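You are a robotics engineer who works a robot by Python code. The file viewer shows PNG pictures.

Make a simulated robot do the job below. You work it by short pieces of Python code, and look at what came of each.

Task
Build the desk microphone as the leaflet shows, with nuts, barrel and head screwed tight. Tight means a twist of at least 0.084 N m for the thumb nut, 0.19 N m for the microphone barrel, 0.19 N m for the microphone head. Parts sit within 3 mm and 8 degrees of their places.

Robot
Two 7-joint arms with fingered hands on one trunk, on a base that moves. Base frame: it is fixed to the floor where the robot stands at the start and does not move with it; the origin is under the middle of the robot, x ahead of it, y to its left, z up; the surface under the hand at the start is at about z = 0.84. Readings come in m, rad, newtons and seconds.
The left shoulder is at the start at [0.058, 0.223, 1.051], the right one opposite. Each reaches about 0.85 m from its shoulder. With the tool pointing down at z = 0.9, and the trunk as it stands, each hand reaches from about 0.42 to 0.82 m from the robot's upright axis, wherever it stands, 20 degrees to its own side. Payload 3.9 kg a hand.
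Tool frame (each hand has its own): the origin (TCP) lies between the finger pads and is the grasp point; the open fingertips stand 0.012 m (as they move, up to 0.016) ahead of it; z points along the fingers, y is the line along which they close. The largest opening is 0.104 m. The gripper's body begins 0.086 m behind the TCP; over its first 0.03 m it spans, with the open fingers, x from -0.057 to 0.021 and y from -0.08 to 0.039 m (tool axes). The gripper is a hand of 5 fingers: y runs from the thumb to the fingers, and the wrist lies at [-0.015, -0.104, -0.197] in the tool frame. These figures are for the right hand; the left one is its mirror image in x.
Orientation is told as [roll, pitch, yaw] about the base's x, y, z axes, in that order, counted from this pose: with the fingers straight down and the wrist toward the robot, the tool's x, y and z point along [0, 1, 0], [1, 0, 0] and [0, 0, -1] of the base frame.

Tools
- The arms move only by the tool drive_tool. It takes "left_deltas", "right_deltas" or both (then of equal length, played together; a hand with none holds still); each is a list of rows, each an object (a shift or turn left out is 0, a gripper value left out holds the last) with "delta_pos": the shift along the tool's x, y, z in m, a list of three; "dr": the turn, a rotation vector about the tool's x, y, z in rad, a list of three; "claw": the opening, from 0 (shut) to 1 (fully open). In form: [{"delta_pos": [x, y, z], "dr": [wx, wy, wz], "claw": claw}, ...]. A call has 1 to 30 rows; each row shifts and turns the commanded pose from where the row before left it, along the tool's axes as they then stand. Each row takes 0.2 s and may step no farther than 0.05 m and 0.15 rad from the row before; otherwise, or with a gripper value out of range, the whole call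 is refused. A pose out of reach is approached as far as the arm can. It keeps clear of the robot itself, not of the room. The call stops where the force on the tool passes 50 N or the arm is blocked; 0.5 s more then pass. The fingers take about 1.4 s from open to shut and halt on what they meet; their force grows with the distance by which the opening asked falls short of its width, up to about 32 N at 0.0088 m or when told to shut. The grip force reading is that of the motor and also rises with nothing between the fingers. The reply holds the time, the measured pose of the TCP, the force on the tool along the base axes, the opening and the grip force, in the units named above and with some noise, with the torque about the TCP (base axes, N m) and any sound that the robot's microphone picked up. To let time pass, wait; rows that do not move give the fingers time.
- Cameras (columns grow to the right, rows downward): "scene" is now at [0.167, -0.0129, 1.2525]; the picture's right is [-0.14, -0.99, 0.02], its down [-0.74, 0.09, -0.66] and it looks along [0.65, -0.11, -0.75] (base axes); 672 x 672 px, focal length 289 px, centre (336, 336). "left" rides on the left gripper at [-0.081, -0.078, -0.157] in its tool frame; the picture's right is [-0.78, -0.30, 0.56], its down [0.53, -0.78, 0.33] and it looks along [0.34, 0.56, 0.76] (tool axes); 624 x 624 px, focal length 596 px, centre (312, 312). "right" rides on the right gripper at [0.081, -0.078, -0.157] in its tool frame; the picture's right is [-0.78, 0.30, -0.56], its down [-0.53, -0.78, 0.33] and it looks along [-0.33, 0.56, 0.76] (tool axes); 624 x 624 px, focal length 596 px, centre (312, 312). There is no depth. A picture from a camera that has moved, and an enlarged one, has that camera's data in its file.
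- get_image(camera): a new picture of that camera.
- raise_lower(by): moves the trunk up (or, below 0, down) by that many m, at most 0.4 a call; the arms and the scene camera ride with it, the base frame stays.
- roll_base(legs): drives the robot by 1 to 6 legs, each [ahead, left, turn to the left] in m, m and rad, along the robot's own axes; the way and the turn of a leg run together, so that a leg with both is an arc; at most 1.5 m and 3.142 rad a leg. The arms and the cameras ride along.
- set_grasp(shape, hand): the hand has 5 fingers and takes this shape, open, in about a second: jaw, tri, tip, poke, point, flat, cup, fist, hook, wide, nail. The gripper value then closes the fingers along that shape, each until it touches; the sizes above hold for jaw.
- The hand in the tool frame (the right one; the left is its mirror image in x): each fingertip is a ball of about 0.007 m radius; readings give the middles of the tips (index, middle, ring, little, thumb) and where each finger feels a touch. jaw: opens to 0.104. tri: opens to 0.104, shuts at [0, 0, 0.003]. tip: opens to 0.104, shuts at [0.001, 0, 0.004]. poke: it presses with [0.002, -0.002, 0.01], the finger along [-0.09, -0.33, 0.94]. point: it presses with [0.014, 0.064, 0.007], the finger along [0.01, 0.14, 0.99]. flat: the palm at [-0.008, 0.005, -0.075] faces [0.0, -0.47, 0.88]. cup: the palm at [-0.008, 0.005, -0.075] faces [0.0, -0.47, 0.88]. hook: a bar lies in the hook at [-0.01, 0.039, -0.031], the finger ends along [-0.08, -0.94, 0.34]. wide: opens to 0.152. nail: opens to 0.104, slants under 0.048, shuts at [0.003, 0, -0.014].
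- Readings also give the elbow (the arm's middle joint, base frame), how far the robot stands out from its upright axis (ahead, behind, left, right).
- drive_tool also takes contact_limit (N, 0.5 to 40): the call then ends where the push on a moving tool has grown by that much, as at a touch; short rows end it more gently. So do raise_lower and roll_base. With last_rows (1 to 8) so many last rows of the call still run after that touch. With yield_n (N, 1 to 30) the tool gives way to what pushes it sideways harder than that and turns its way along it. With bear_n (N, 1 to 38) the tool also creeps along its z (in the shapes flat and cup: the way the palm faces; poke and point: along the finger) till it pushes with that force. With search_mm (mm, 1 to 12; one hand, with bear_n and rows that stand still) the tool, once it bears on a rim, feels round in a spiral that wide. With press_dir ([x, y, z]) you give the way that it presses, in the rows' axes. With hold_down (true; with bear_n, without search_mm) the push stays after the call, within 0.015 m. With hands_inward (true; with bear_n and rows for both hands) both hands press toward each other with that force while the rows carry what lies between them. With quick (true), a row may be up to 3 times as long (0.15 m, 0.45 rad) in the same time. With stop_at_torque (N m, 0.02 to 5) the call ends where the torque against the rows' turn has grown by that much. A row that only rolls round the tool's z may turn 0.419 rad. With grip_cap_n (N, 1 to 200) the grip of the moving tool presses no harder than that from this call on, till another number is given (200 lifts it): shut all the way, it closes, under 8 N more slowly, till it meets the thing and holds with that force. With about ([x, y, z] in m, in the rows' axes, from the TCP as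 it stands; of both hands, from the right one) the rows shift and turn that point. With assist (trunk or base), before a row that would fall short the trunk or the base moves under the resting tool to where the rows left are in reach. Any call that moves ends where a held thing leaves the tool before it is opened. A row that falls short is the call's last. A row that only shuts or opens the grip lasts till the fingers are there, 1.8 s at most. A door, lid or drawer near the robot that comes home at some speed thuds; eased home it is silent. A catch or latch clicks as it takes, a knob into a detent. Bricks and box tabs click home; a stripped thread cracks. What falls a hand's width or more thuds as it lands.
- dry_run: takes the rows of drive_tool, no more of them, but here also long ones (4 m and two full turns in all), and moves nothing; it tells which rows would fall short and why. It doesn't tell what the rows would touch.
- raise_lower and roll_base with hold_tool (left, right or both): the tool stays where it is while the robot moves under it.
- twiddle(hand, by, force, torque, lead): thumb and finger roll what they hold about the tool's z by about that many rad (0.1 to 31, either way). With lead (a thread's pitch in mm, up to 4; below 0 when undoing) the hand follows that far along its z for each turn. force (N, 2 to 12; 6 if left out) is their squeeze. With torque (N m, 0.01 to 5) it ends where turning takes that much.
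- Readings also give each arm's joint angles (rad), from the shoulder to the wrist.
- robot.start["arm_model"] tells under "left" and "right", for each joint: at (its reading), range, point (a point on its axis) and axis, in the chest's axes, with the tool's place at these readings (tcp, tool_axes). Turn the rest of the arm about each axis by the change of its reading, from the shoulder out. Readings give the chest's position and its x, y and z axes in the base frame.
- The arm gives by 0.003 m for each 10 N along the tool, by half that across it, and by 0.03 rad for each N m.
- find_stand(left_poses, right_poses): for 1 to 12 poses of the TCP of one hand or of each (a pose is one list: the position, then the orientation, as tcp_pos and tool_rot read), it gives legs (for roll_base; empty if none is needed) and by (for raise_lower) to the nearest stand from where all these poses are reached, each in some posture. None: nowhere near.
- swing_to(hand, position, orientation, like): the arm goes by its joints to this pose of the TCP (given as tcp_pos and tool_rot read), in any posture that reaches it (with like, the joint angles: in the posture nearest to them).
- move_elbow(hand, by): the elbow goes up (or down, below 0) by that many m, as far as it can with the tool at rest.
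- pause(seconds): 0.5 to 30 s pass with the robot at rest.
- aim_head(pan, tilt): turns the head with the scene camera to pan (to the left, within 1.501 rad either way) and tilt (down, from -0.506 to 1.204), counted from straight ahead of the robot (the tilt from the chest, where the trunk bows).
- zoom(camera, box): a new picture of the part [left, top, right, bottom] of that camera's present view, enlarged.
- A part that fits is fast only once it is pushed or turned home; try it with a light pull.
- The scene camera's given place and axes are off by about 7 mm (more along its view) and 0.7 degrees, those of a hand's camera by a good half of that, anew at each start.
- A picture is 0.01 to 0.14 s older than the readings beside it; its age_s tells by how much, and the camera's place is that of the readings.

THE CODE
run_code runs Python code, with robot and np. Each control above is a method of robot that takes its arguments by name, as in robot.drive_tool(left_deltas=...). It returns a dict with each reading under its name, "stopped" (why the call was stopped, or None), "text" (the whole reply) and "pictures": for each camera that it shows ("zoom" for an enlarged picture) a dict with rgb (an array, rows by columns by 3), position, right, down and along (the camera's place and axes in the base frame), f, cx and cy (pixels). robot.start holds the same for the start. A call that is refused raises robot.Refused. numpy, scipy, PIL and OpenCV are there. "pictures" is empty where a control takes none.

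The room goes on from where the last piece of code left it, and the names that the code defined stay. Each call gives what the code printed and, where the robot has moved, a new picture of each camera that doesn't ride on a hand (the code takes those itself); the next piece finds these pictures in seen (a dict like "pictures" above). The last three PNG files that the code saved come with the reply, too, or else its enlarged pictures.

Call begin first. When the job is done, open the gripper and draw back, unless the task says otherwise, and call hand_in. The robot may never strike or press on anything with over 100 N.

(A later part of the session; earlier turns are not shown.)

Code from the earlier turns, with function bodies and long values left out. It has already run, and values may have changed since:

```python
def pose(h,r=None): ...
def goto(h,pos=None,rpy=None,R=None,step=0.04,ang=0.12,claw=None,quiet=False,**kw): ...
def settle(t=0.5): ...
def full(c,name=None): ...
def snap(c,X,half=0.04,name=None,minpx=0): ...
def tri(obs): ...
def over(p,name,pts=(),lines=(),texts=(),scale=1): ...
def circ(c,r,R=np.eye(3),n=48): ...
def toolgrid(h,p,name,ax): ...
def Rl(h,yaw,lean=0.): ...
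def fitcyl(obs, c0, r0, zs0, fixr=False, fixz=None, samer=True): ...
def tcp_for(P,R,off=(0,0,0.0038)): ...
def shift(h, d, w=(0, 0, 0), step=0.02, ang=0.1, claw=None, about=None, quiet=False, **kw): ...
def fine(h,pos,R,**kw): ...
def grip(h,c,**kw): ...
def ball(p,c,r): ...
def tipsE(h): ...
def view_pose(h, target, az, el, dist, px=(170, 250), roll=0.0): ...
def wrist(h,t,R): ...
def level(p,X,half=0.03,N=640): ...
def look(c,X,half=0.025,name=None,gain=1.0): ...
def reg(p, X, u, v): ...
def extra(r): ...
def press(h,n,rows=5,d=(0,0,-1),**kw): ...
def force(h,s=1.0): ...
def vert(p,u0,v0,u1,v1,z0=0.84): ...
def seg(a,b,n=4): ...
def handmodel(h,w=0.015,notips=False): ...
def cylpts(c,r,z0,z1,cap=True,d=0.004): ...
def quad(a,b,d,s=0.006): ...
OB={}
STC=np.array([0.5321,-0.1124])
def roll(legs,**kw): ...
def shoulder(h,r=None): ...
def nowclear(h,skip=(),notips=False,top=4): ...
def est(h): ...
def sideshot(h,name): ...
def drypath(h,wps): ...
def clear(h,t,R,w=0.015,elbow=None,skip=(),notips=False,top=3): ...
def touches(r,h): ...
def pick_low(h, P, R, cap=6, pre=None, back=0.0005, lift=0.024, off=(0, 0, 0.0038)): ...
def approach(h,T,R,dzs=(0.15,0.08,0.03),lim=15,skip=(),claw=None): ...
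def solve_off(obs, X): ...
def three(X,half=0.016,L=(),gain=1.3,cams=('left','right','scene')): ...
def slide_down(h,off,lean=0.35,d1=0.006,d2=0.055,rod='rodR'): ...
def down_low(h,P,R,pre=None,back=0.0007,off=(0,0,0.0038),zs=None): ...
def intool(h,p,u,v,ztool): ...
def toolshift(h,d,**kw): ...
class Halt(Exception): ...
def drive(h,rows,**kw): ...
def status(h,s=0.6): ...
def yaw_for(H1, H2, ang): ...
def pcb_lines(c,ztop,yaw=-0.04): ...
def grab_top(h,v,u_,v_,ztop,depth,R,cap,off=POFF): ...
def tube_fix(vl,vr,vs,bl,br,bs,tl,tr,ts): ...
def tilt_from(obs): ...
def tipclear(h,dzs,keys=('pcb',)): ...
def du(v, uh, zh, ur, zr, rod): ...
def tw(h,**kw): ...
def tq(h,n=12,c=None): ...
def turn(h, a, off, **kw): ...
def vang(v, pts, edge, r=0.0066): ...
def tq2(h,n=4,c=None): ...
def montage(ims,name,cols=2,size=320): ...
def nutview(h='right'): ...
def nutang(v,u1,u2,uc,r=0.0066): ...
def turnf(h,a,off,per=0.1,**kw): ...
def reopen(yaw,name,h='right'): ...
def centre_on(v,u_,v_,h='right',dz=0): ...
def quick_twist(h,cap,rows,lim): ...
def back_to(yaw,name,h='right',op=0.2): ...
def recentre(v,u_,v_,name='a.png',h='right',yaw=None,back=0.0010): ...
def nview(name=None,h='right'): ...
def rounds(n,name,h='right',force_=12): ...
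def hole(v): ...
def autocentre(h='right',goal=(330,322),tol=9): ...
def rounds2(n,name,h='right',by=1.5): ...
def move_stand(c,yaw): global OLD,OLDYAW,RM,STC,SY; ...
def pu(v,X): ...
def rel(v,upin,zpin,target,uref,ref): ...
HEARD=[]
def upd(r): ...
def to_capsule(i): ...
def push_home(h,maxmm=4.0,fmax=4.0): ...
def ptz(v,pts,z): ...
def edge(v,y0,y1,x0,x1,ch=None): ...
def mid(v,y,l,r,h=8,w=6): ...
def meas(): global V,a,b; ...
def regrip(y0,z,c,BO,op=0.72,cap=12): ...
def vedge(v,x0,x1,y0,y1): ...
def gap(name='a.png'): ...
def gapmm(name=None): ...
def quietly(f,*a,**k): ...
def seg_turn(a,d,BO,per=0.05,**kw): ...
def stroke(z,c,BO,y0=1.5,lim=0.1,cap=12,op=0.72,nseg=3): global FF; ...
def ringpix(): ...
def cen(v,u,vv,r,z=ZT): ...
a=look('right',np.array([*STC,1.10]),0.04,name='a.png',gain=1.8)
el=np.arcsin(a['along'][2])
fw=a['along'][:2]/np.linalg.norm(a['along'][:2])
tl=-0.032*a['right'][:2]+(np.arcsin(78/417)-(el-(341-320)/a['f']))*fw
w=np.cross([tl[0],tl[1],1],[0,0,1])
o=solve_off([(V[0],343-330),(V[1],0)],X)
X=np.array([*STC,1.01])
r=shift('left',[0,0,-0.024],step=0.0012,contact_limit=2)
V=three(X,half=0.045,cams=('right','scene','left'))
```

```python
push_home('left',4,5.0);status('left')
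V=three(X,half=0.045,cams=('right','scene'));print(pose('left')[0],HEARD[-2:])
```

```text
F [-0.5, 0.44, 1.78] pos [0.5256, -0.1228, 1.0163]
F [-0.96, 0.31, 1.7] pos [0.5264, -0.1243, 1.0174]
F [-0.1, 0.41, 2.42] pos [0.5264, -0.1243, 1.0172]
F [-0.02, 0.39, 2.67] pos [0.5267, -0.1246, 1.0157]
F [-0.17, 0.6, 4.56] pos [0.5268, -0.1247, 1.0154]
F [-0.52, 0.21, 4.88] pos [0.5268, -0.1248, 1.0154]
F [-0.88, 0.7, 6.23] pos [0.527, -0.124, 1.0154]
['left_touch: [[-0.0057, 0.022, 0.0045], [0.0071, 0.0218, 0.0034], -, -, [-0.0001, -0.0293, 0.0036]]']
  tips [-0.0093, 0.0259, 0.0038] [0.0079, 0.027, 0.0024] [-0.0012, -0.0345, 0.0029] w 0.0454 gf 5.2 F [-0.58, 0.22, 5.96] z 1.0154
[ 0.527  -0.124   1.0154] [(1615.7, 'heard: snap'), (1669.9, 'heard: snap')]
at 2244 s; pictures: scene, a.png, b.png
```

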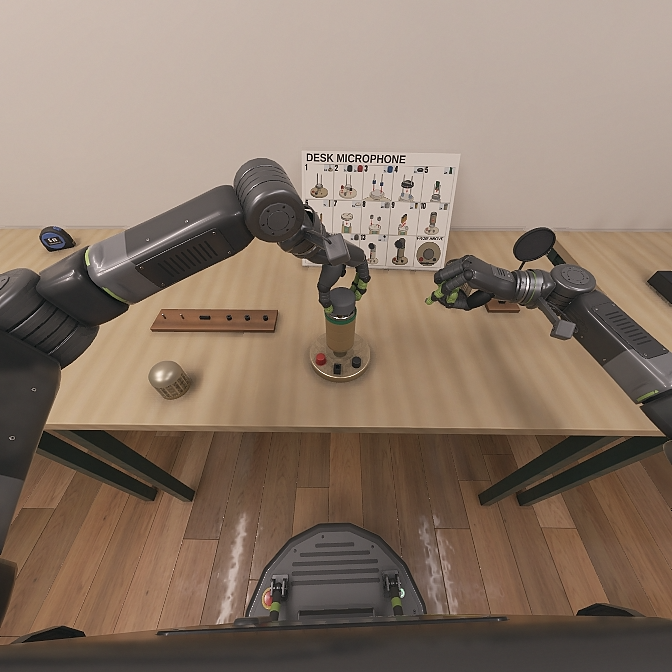

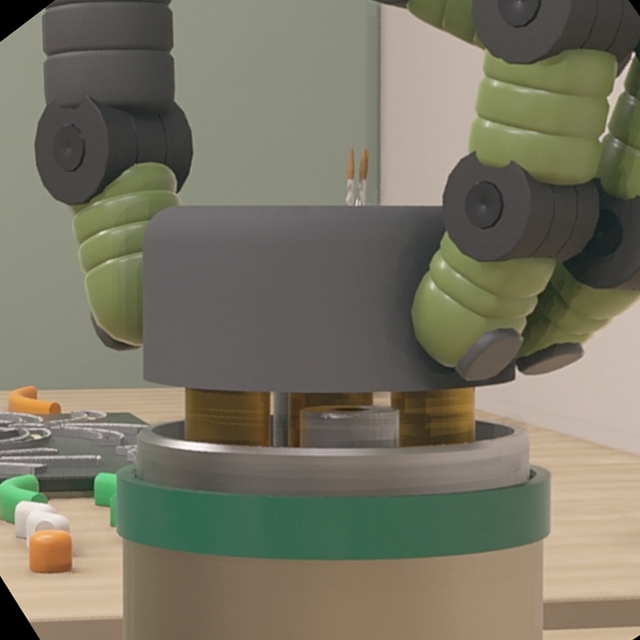

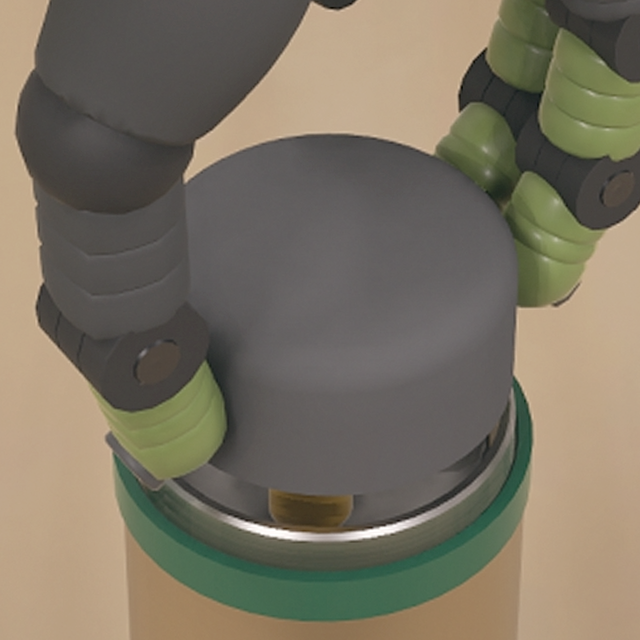

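```python
shift('left',[0,0.0004,0.003],step=0.001,quiet=True);force('left',0.5)
V=three(X,half=0.045,cams=('right','scene'));print(pose('left')[0]);status('left')
```

```text
F [-0.33, -0.16, 2.04] pos [0.5269, -0.1242, 1.0179]
[ 0.5269 -0.1242  1.0179]
['left_touch: [[-0.0063, 0.0213, 0.0033], [0.0068, 0.0219, 0.0029], -, -, [0.0003, -0.0286, 0.0032]]']
  tips [-0.0093, 0.0259, 0.0038] [0.0079, 0.027, 0.0024] [-0.0005, -0.034, 0.0028] w 0.0452 gf 5.2 F [0.11, 0.35, 1.55] z 1.0179
at 2246 s; pictures: scene, a.png, b.png
```

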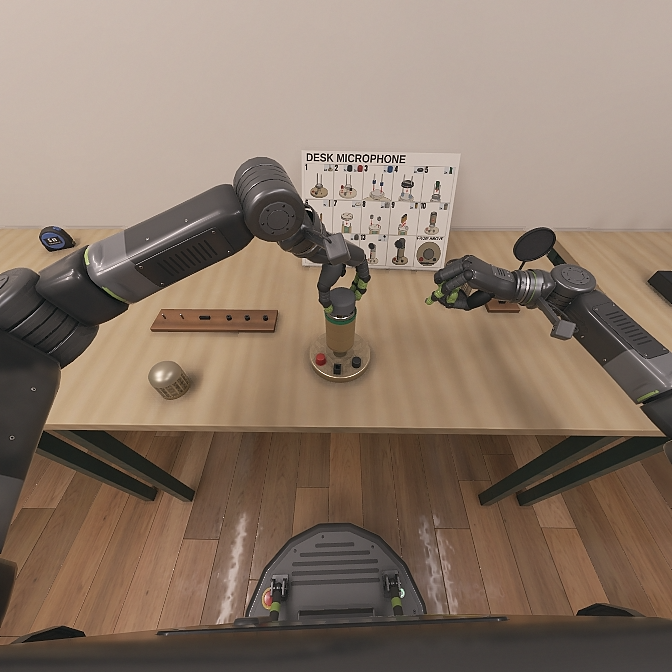

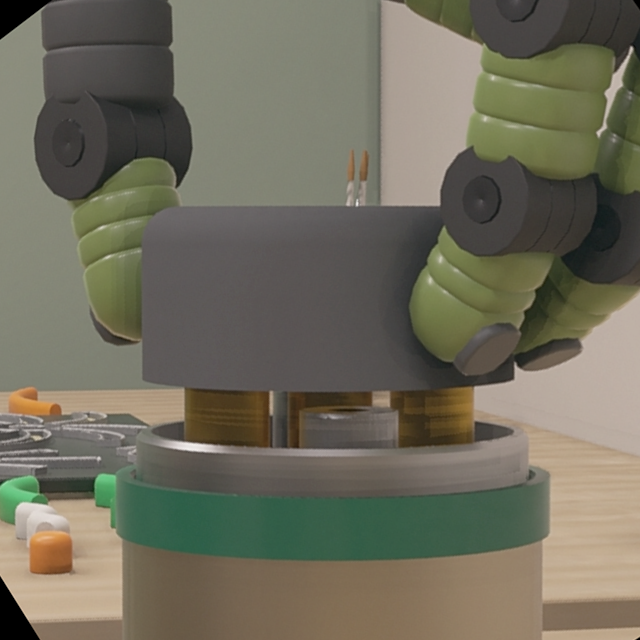

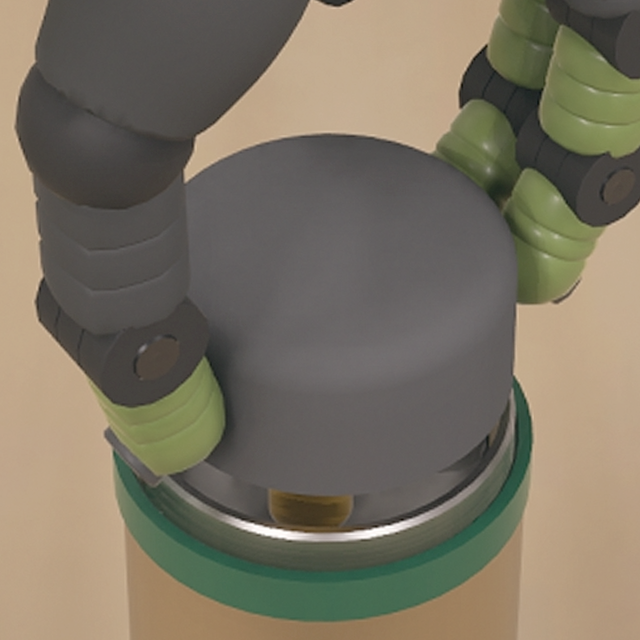

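```python
shift('left',[0,0.0005,0.0008],quiet=True);force('left',0.5)
grip('left',0.7)
shift('left',[0,0,0.06],step=0.012)
V=three(X,half=0.045,cams=('right','scene','left'))
```

```text
F [0.05, -0.74, 0.85] pos [0.5265, -0.1242, 1.0167]
left t 2248.8 stop None pos [0.5266, -0.124, 1.0163] rot [-0.034, 0.016, -0.891] F [0.8, 1.5, -0.7] T [0.01, 0.03, -0.01] w 0.0727 gf 0.1
['left_fingertips: [[-0.0088, 0.0432, 0.004], [0.0098, 0.0433, 0.0043], [0.0248, -0.0059, -0.0563], [0.0365, -0.0077, -0.0623], [-0.0005, -0.0451, 0.0032]]']
left t 2250.2 stop None pos [0.5261, -0.1235, 1.0777] rot [-0.034, 0.018, -0.891] F [-0.2, 0.1, -0.1] T [0.0, 0.01, -0.03] w 0.0727 gf 0.1
at 2251 s; pictures: scene, a.png, b.png, c.png
```

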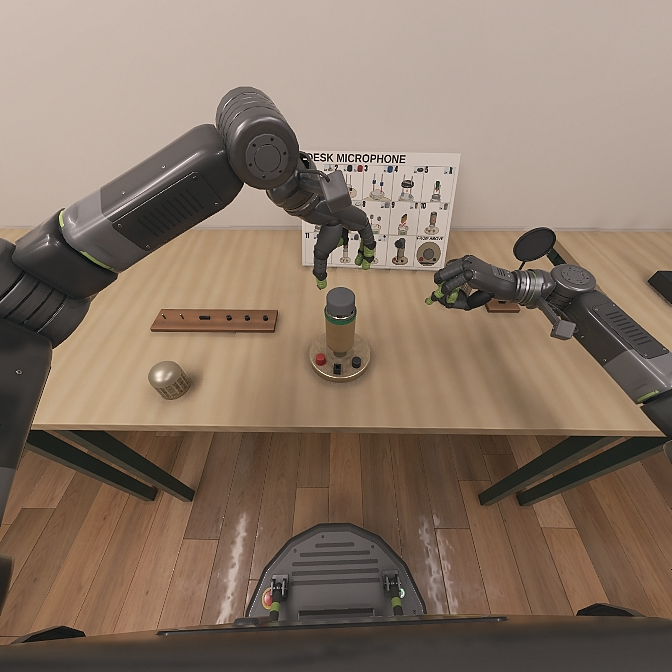

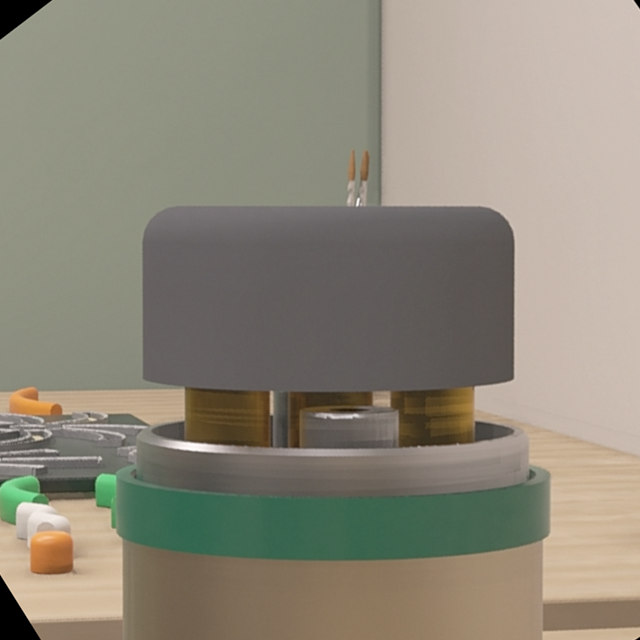

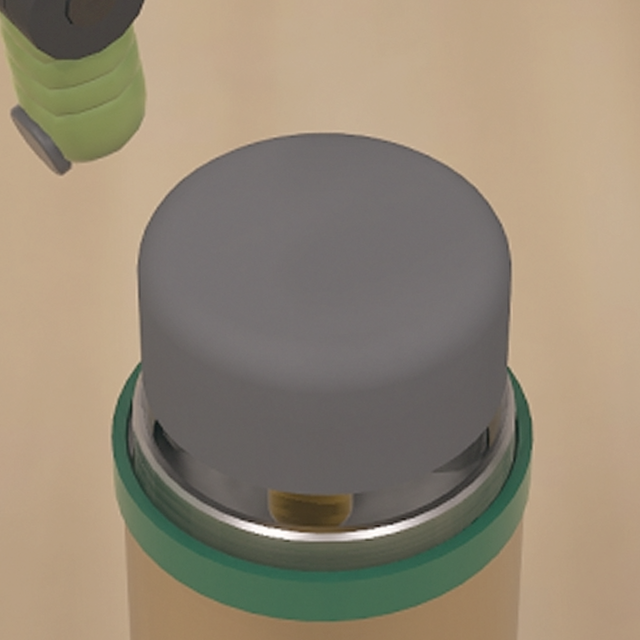

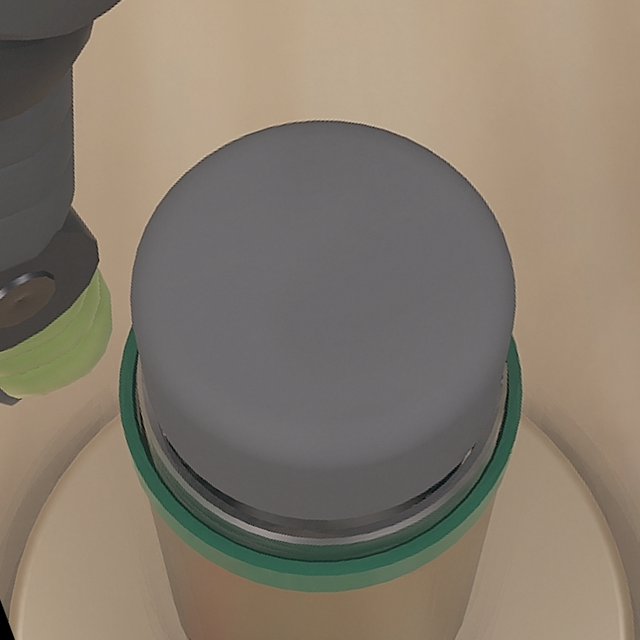

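```python
OB['foam']=cylpts(STC,0.026,1.0,1.026)
HC0=np.array([0.462,0.228])
RHd=Rl('left',-0.3)
goto('left',[0.50,0.08,1.09],R=Rl('left',-0.6),quiet=True)
upd(robot.set_grasp(shape='jaw',hand='left'))
drypath('left',[(np.array([*HC0,1.0]),RHd),(np.array([*HC0,0.87]),RHd)])
goto('left',[*HC0,0.98],R=RHd,step=0.025)
X=np.array([*HC0,0.875])
L=[circ([*HC0,0.84],0.031),circ([*HC0,0.885],0.031)]
V=three(X,half=0.06,cams=('left','scene','right'),L=L)
```

```text
every row is in reach
left t 2256.1 stop None pos [0.4634, 0.2271, 0.9816] rot [0.0, -0.003, -0.301] F [0.2, 0.7, 0.2] T [0.0, 0.0, -0.04] w 0.0988 gf 0.0
at 2257 s; pictures: scene, a.png, b.png, c.png
```

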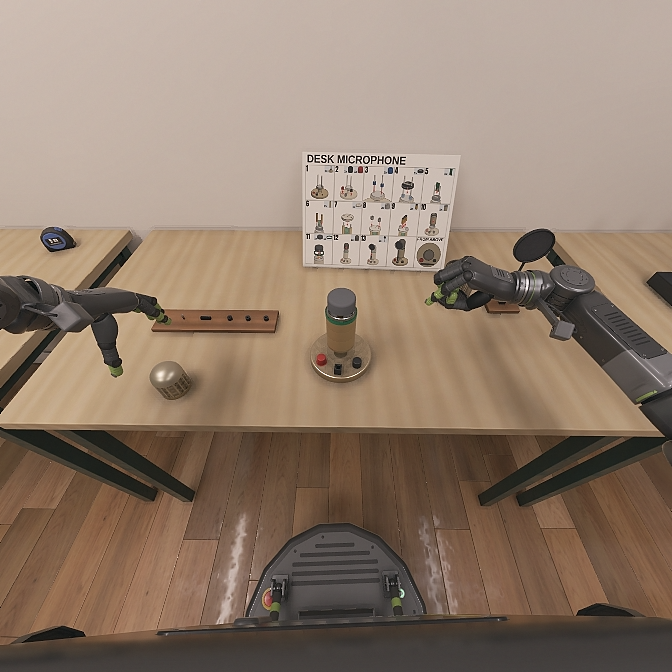

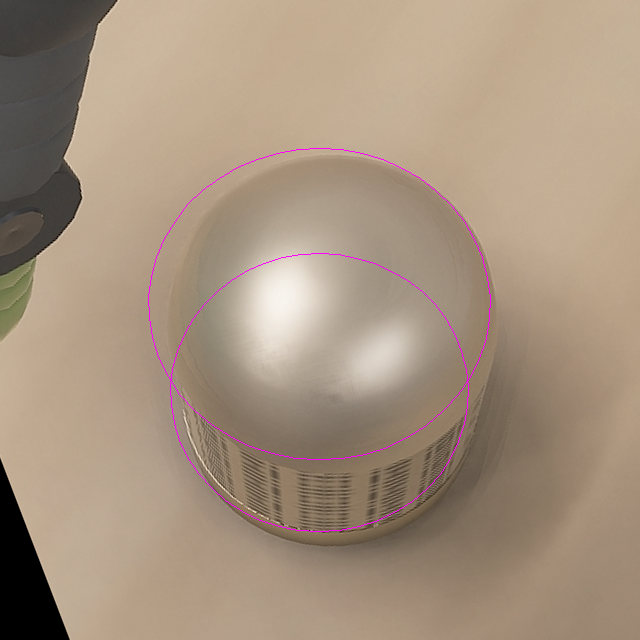

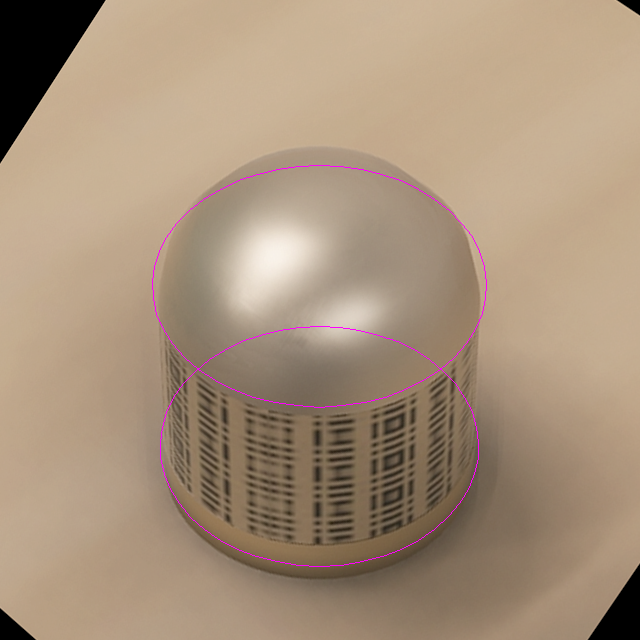

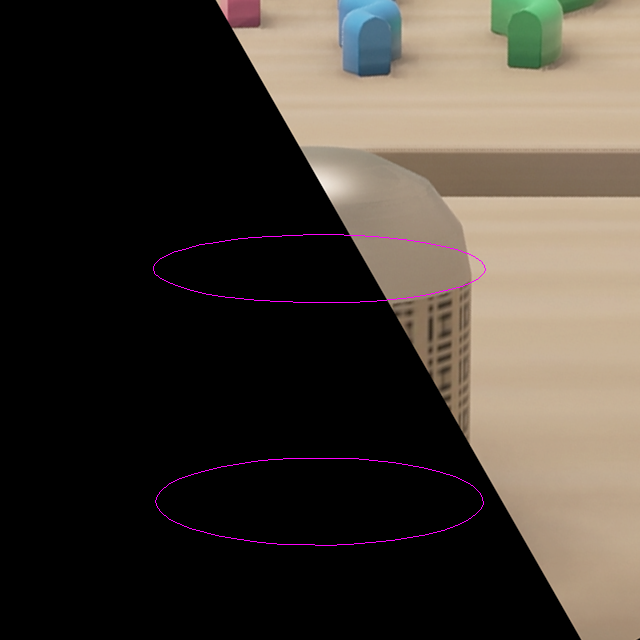

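```python
c1=cen(V[0],331,545,0.030);c2=cen(V[1],320,578,0.030);print(c1,c2)
HC0=c1[:2].copy();BOL=np.array([0.0052,-0.0015,0])
t,R=est('left')
T=np.array([*HC0,0.925])-RHd@BOL;shift('left',T-t,step=0.015,claw=0.85)
X=np.array([*HC0,0.875])
L=[circ([*HC0,0.84],0.030),circ([*HC0,0.883],0.030)]
V=three(X,half=0.065,cams=('left','scene'),L=L)
```

```text
[0.4603 0.2236 0.84  ] [0.4594 0.2254 0.84  ]
left t 2257.8 stop None pos [0.4599, 0.2193, 0.9245] rot [0.0, -0.001, -0.299] F [-0.2, 0.5, -0.1] T [0.0, 0.02, -0.03] w 0.0902 gf 0.0
at 2258 s; pictures: scene, a.png, b.png
```

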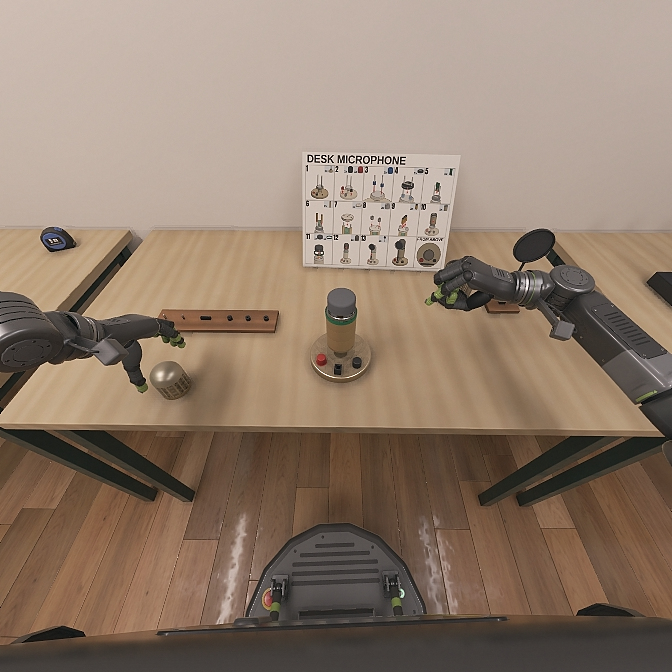

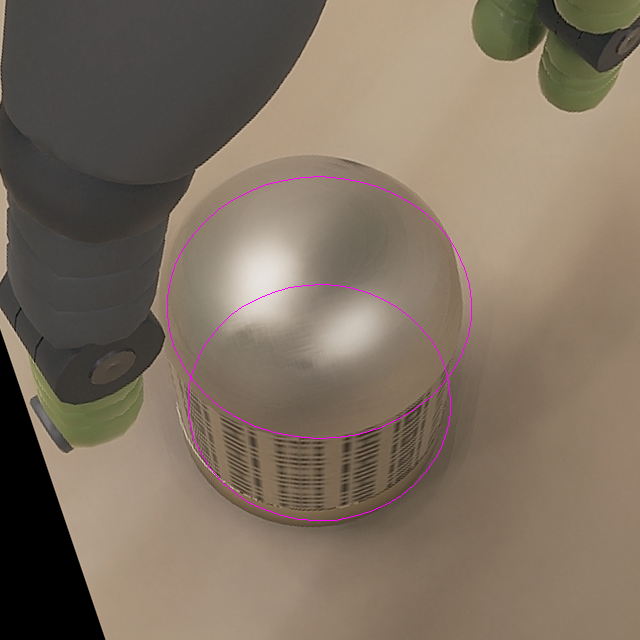

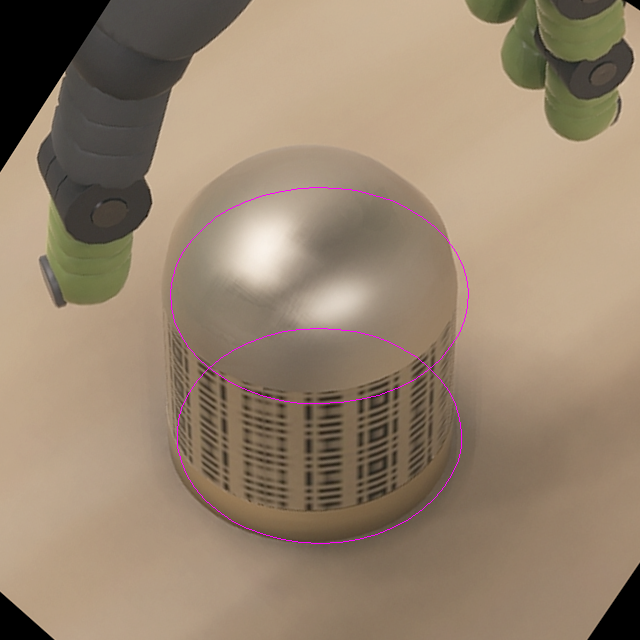

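```python
c1=cen(V[0],313,526,0.0303);print(c1);HC0=c1[:2].copy()
t,R=est('left')
T=np.array([*HC0,0.875])-RHd@BOL;r=shift('left',T-t,step=0.005,contact_limit=3)
if not r['stopped']:
    grip('left',0.0,grip_cap_n=12);status('left')
    shift('left',[0,0,0.02],step=0.005);status('left')
V=three(np.array([*HC0,0.885]),half=0.065,cams=('left','scene'))
```

```text
[0.4587 0.2249 0.84  ]
left t 2260.6 stop None pos [0.459, 0.2211, 0.875] rot [-0.001, -0.001, -0.301] F [0.4, 0.2, 1.2] T [0.01, -0.01, -0.03] w 0.0901 gf 0.0
left t 2262.8 stop None pos [0.4592, 0.2212, 0.8754] rot [0.0, -0.001, -0.299] F [-0.3, -0.1, -0.3] T [0.0, -0.02, -0.03] w 0.053 gf 12.1
['left_fingertips: [[-0.006, 0.0278, 0.004], [0.0111, 0.0304, 0.0037], [0.0263, 0.0228, 0.0004], [0.0422, 0.0433, -0.0118], [-0.0001, -0.0409, 0.0026]]', 'left_touch: [[-0.0053, 0.0232, 0.004], [0.0096, 0.0244, 0.004], [0.0241, 0.0175, -0.0004], -, [0.0009, -0.0338, 0.0027]]']
['left_touch: [[-0.0047, 0.0225, 0.0038], [0.01, 0.0236, 0.0043], [0.0243, 0.0179, -0.0001], -, [0.0007, -0.0337, 0.003]]']
  tips [-0.0063, 0.0276, 0.0045] [0.0119, 0.029, 0.0045] [-0.0006, -0.0396, 0.0028] w 0.0494 gf 12.1 F [0.0, 0.41, -0.12] z 0.8755
left t 2264.5 stop None pos [0.4592, 0.2196, 0.8948] rot [0.0, -0.001, -0.299] F [0.0, -0.3, -0.7] T [0.03, -0.01, -0.02] w 0.0494 gf 12.5
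['left_touch: [[-0.0052, 0.0216, 0.0034], [0.0097, 0.0242, 0.0038], [0.025, 0.0182, 0.0005], -, [0.0012, -0.0337, 0.0026]]']
  tips [-0.0063, 0.0276, 0.0045] [0.0119, 0.029, 0.0045] [-0.0006, -0.0396, 0.0028] w 0.0494 gf 12.1 F [0.37, -0.09, -1.21] z 0.8947
at 2266 s; pictures: scene, a.png, b.png
```

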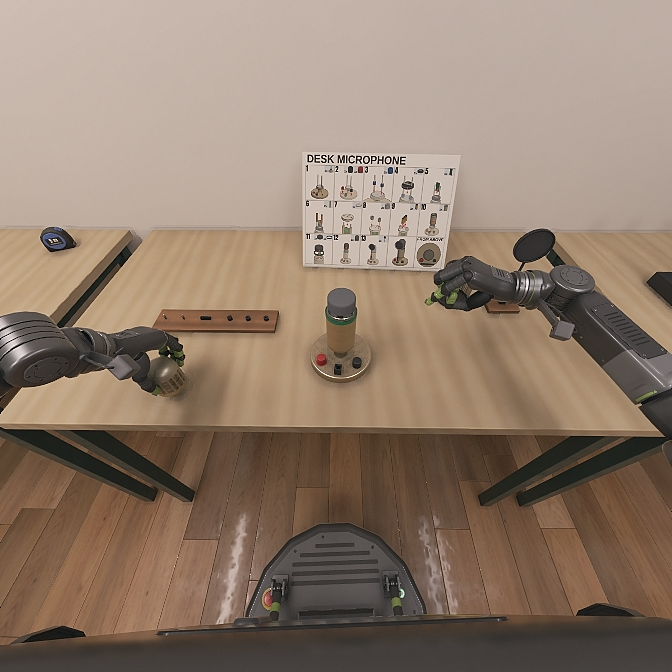

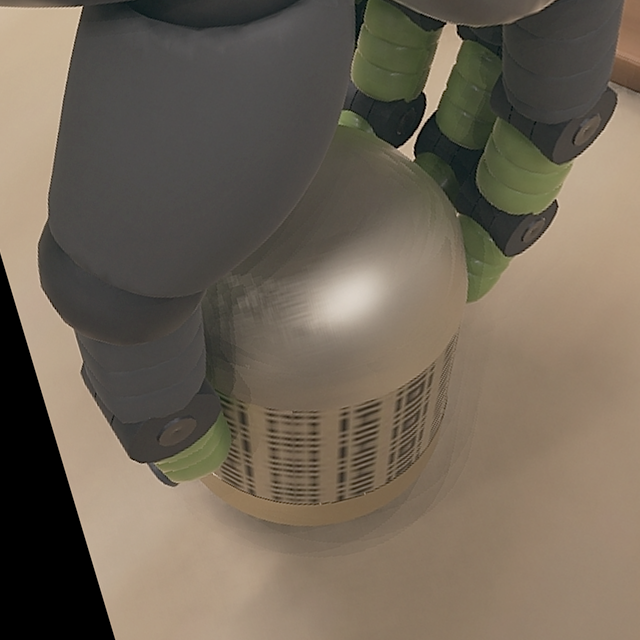

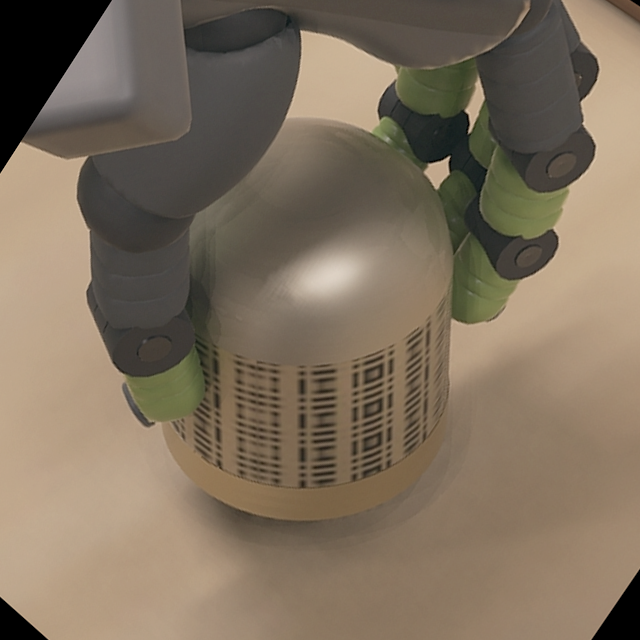

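```python
OB.pop('head',None)
HO=np.array([0.005,-0.005,0.0355]);RL=Rl('left',-1.0)
goto('left',[0.47,0.21,1.0],R=RHd,step=0.02,quiet=True)
goto('left',[0.51,0.05,1.105],R=RL,step=0.02,ang=0.06,quiet=True)
goto('left',np.array([*STC,1.07])-RL@HO,R=RL,step=0.015);status('left')
X=np.array([*STC,1.05])
V=three(X,half=0.075,cams=('right','scene'))
c=look('right',np.array([*STC,1.08]),0.04,name='c.png',gain=1.6)
```

```text
left t 2273.7 stop None pos [0.524, -0.1293, 1.1048] rot [0.003, 0.005, -0.999] F [-0.5, -0.5, -0.8] T [-0.05, 0.01, 0.04] w 0.0494 gf 12.4
['left_touch: [[-0.0047, 0.022, 0.0036], [0.0103, 0.0246, 0.0037], [0.0249, 0.0183, 0.0017], -, [0.001, -0.034, 0.0021]]']
  tips [-0.0063, 0.0276, 0.0045] [0.01, 0.0286, 0.0045] [-0.0006, -0.0396, 0.0028] w 0.0494 gf 11.8 F [-0.11, -0.33, -0.68] z 1.105
at 2275 s; pictures: scene, a.png, b.png, c.png
```

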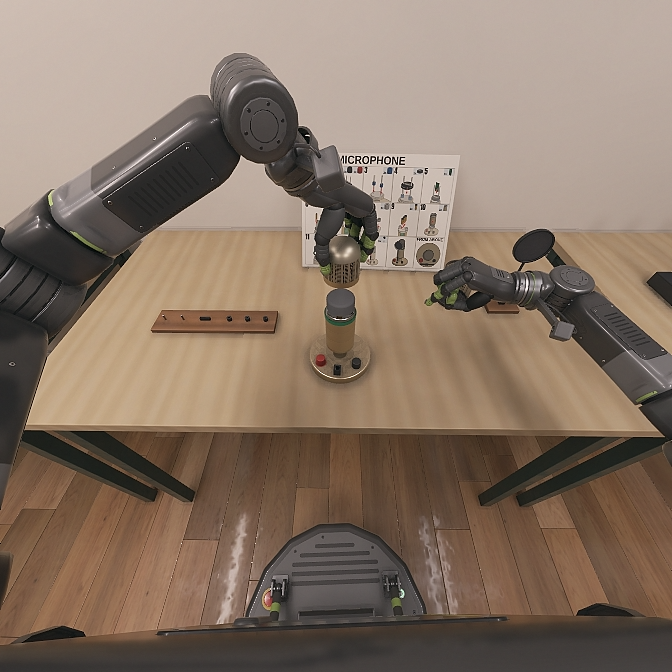

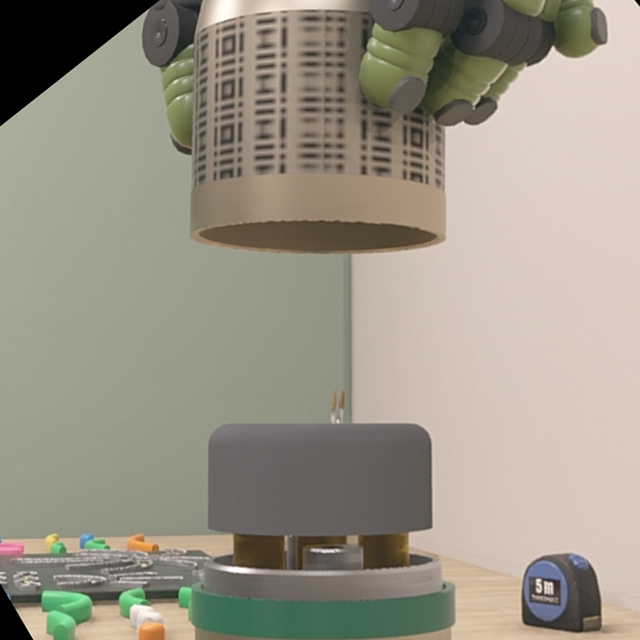

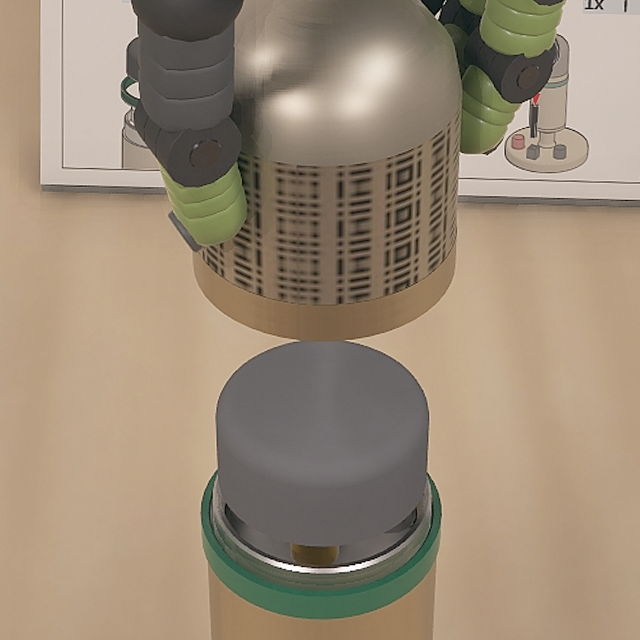

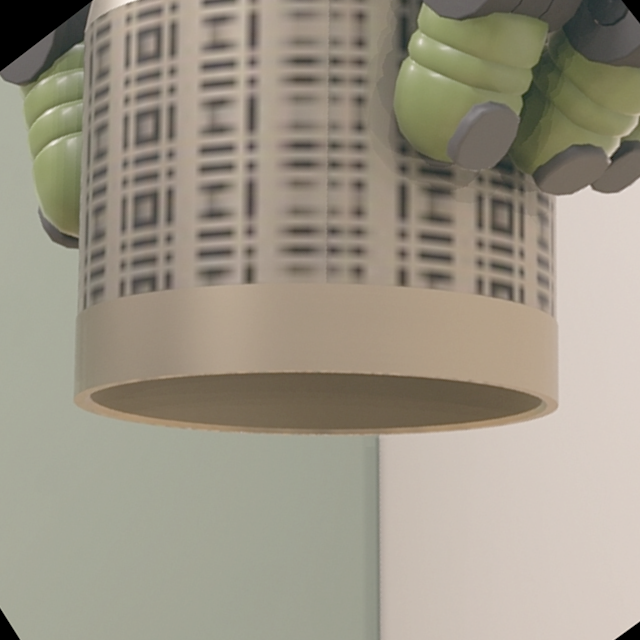

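```python
el=np.arcsin(c['along'][2])-(402.5-320)/c['f'];print(el,np.arcsin(61/482))
fw=c['along'][:2]/np.linalg.norm(c['along'][:2])
tl=0.0145*c['right'][:2]+(np.arcsin(61/482)-el)*fw;print(tl)
w=np.cross([tl[0],tl[1],1],[0,0,1])
o=solve_off([(V[0],318-322),(V[1],324.5-322)],X)
shift('left',[-o[0],-o[1],-0.038],w=w,about=[*STC,1.07],step=0.006,contact_limit=2.5)
X=np.array([*STC,1.005])
V=three(X,half=0.08,cams=('right','scene'));print(pose('left')[0])
```

```text
0.12886285594731461 0.12689630409872185
[ 0.0134 -0.0058]
offset mm [-1.12 -0.53] resid [-0.  0.]
left t 2276.9 stop None pos [0.5242, -0.1283, 1.0679] rot [0.014, -0.013, -1.001] F [0.8, -0.8, -1.1] T [0.02, -0.01, 0.03] w 0.0494 gf 12.0
[ 0.5242 -0.1283  1.0681]
at 2277 s; pictures: scene, a.png, b.png
```

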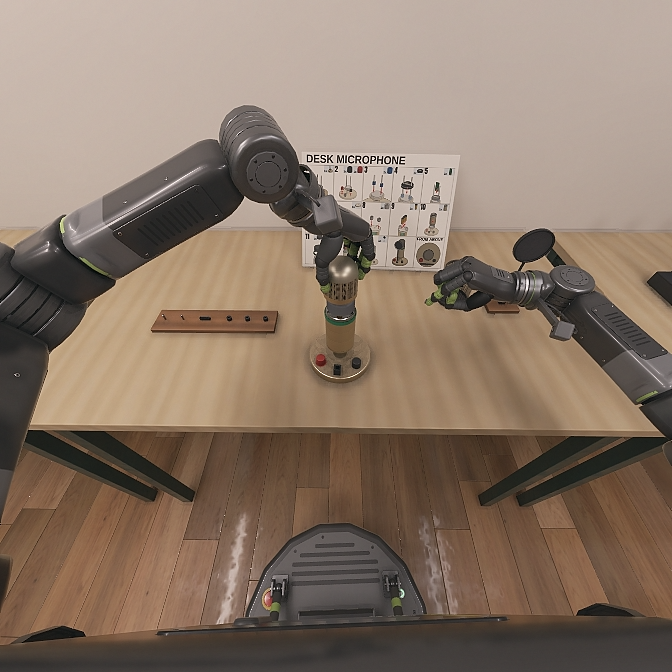

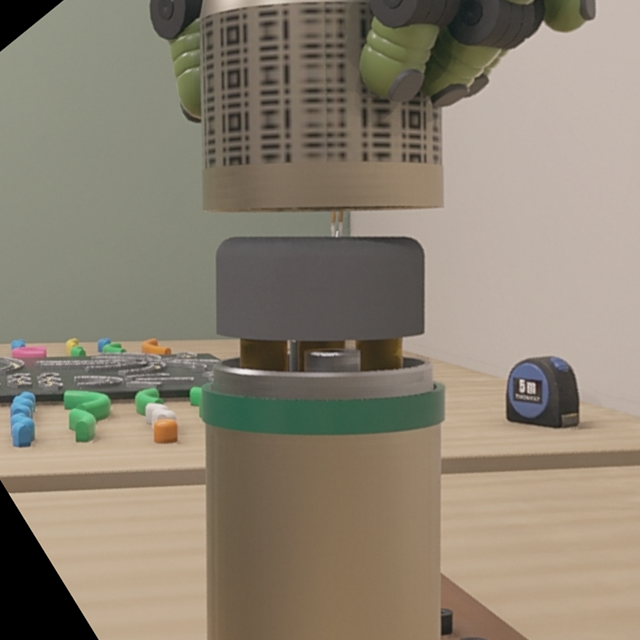

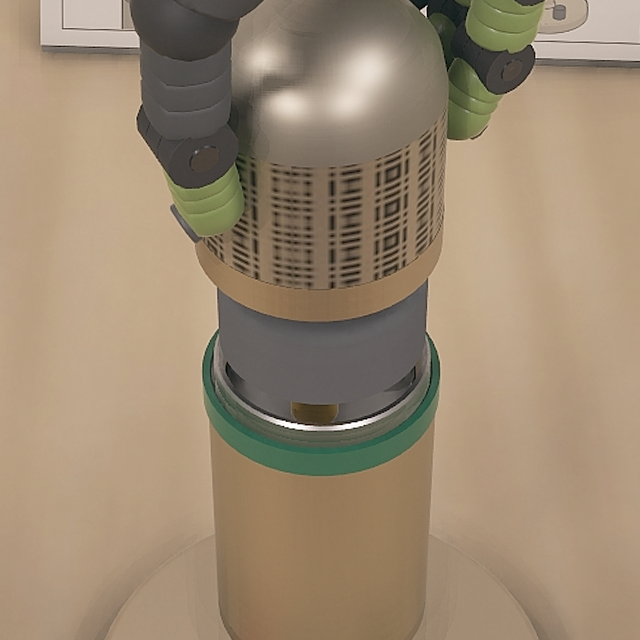

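```python
a,b=V
tl=tilt_from([(a,-0.007),(b,0.0)]);w=np.cross([tl[0],tl[1],1],[0,0,1])
o=solve_off([(a,1.0),(b,-2.0)],X)
shift('left',[-o[0],-o[1],-0.003],w=w,about=[*STC,1.033],step=0.002,quiet=True)
V=three(X,half=0.06,cams=('right','scene'));print(pose('left')[0])
```

```text
tilt [-0.0072  0.0003] [ 0. -0.]
offset mm [0.39 0.48] resid [-0. -0.]
[ 0.5247 -0.1285  1.0654]
at 2279 s; pictures: scene, a.png, b.png
```

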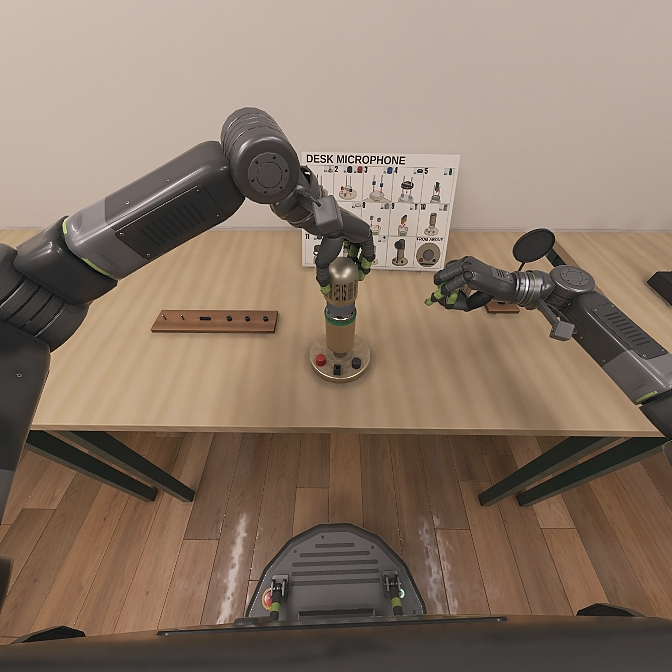

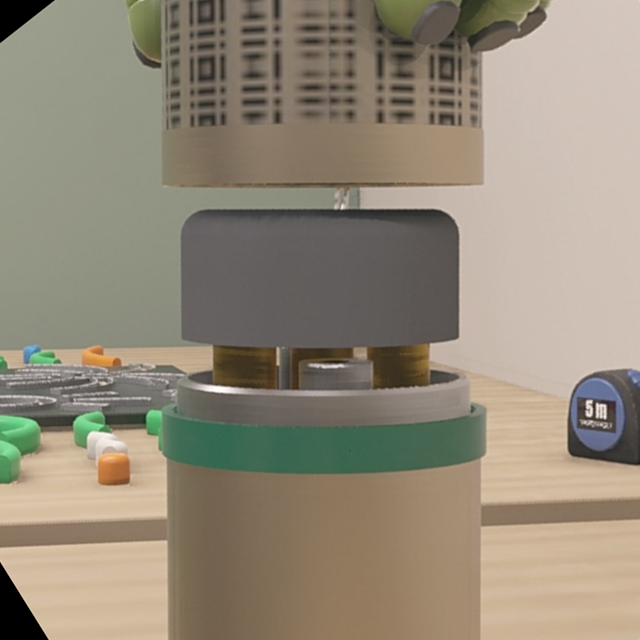

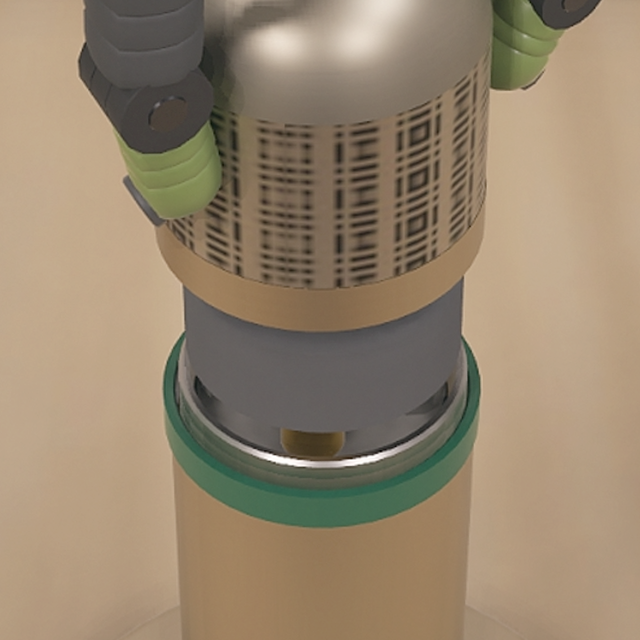

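```python
r=shift('left',[0,-0.0003,-0.033],step=0.002,contact_limit=2);status('left')
X=np.array([*STC,0.995])
V=three(X,half=0.05,cams=('right','scene'));print(pose('left')[0])
```

```text
left t 2283.2 stop None pos [0.523, -0.1279, 1.0319] rot [0.004, -0.006, -1.0] F [0.7, 0.4, -1.3] T [-0.02, 0.01, 0.01] w 0.0492 gf 13.0
['left_touch: [[-0.0058, 0.0215, 0.0045], [0.0097, 0.0241, 0.0045], [0.024, 0.0181, 0.001], -, [0.0011, -0.0338, 0.004]]']
  tips [-0.0063, 0.0276, 0.0045] [0.011, 0.0291, 0.0044] [-0.0001, -0.0389, 0.0037] w 0.0492 gf 11.9 F [-0.07, -0.36, -0.69] z 1.0319
[ 0.523  -0.1278  1.0319]
at 2284 s; pictures: scene, a.png, b.png
```

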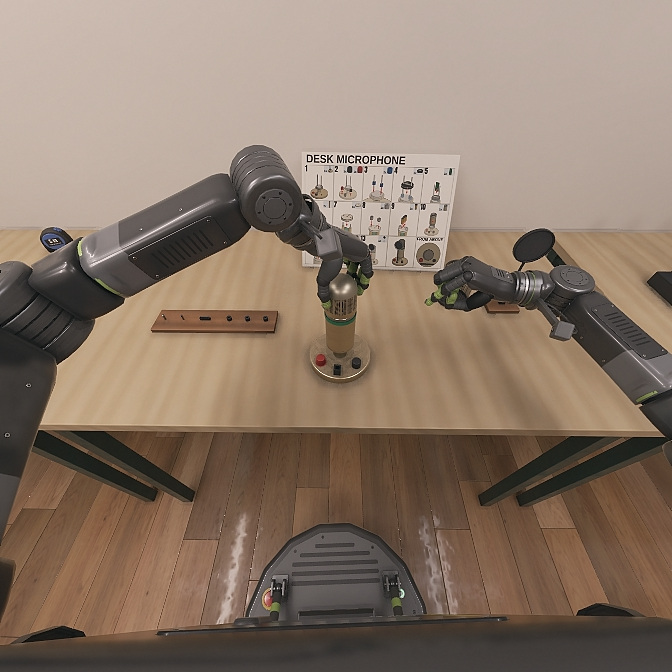

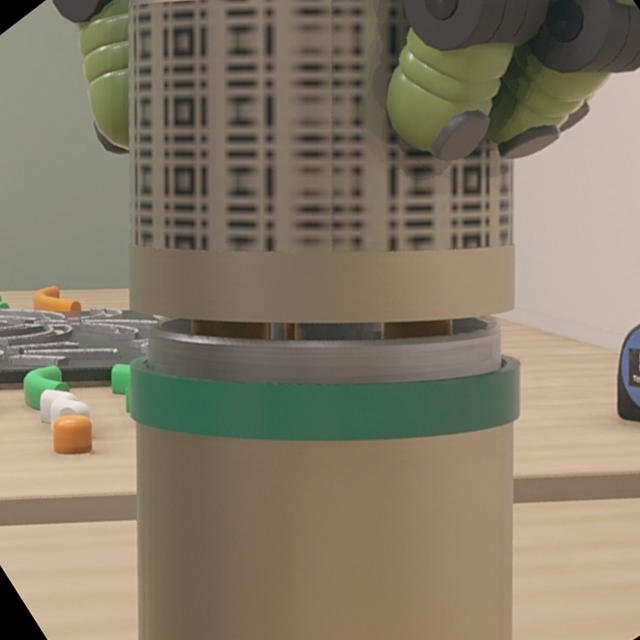

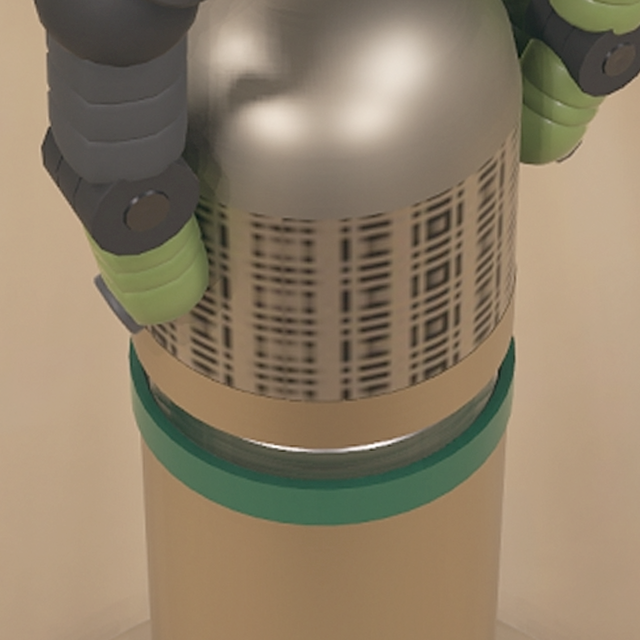

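```python
r=shift('left',[0.0003,0,-0.011],step=0.0008,contact_limit=2);status('left');extra(r)
V=three(X,half=0.05,cams=('right','scene'));print(pose('left')[0])
```

```text
left t 2286.5 stop stopped in row 9 (left hand): the force on the tool changed by as much as was asked; the commanded pose now lies on the row's line, as far along as the tool got pos [0.5238, -0.1286, 1.0269] rot [0.004, -0.006, -1.0] F [-0.3, -1.7, -0.6] T [0.04, 0.01, 0.01] w 0.0492 gf 12.0
['left_touch: [[-0.004, 0.0225, 0.0041], [0.0105, 0.024, 0.0046], [0.0241, 0.0176, 0.0001], -, [0.0013, -0.0345, 0.0029]]']
  tips [-0.0063, 0.0276, 0.0045] [0.011, 0.0291, 0.0044] [-0.0001, -0.0389, 0.0037] w 0.0492 gf 11.6 F [0.49, -1.2, -0.42] z 1.0269
  >> ["stopped in row 9 (left hand): the force on the tool changed by as much as was asked; the commanded pose now lies on the row's line, as far along as the tool got"]
[ 0.5238 -0.1286  1.0269]
at 2288 s; pictures: scene, a.png, b.png
```

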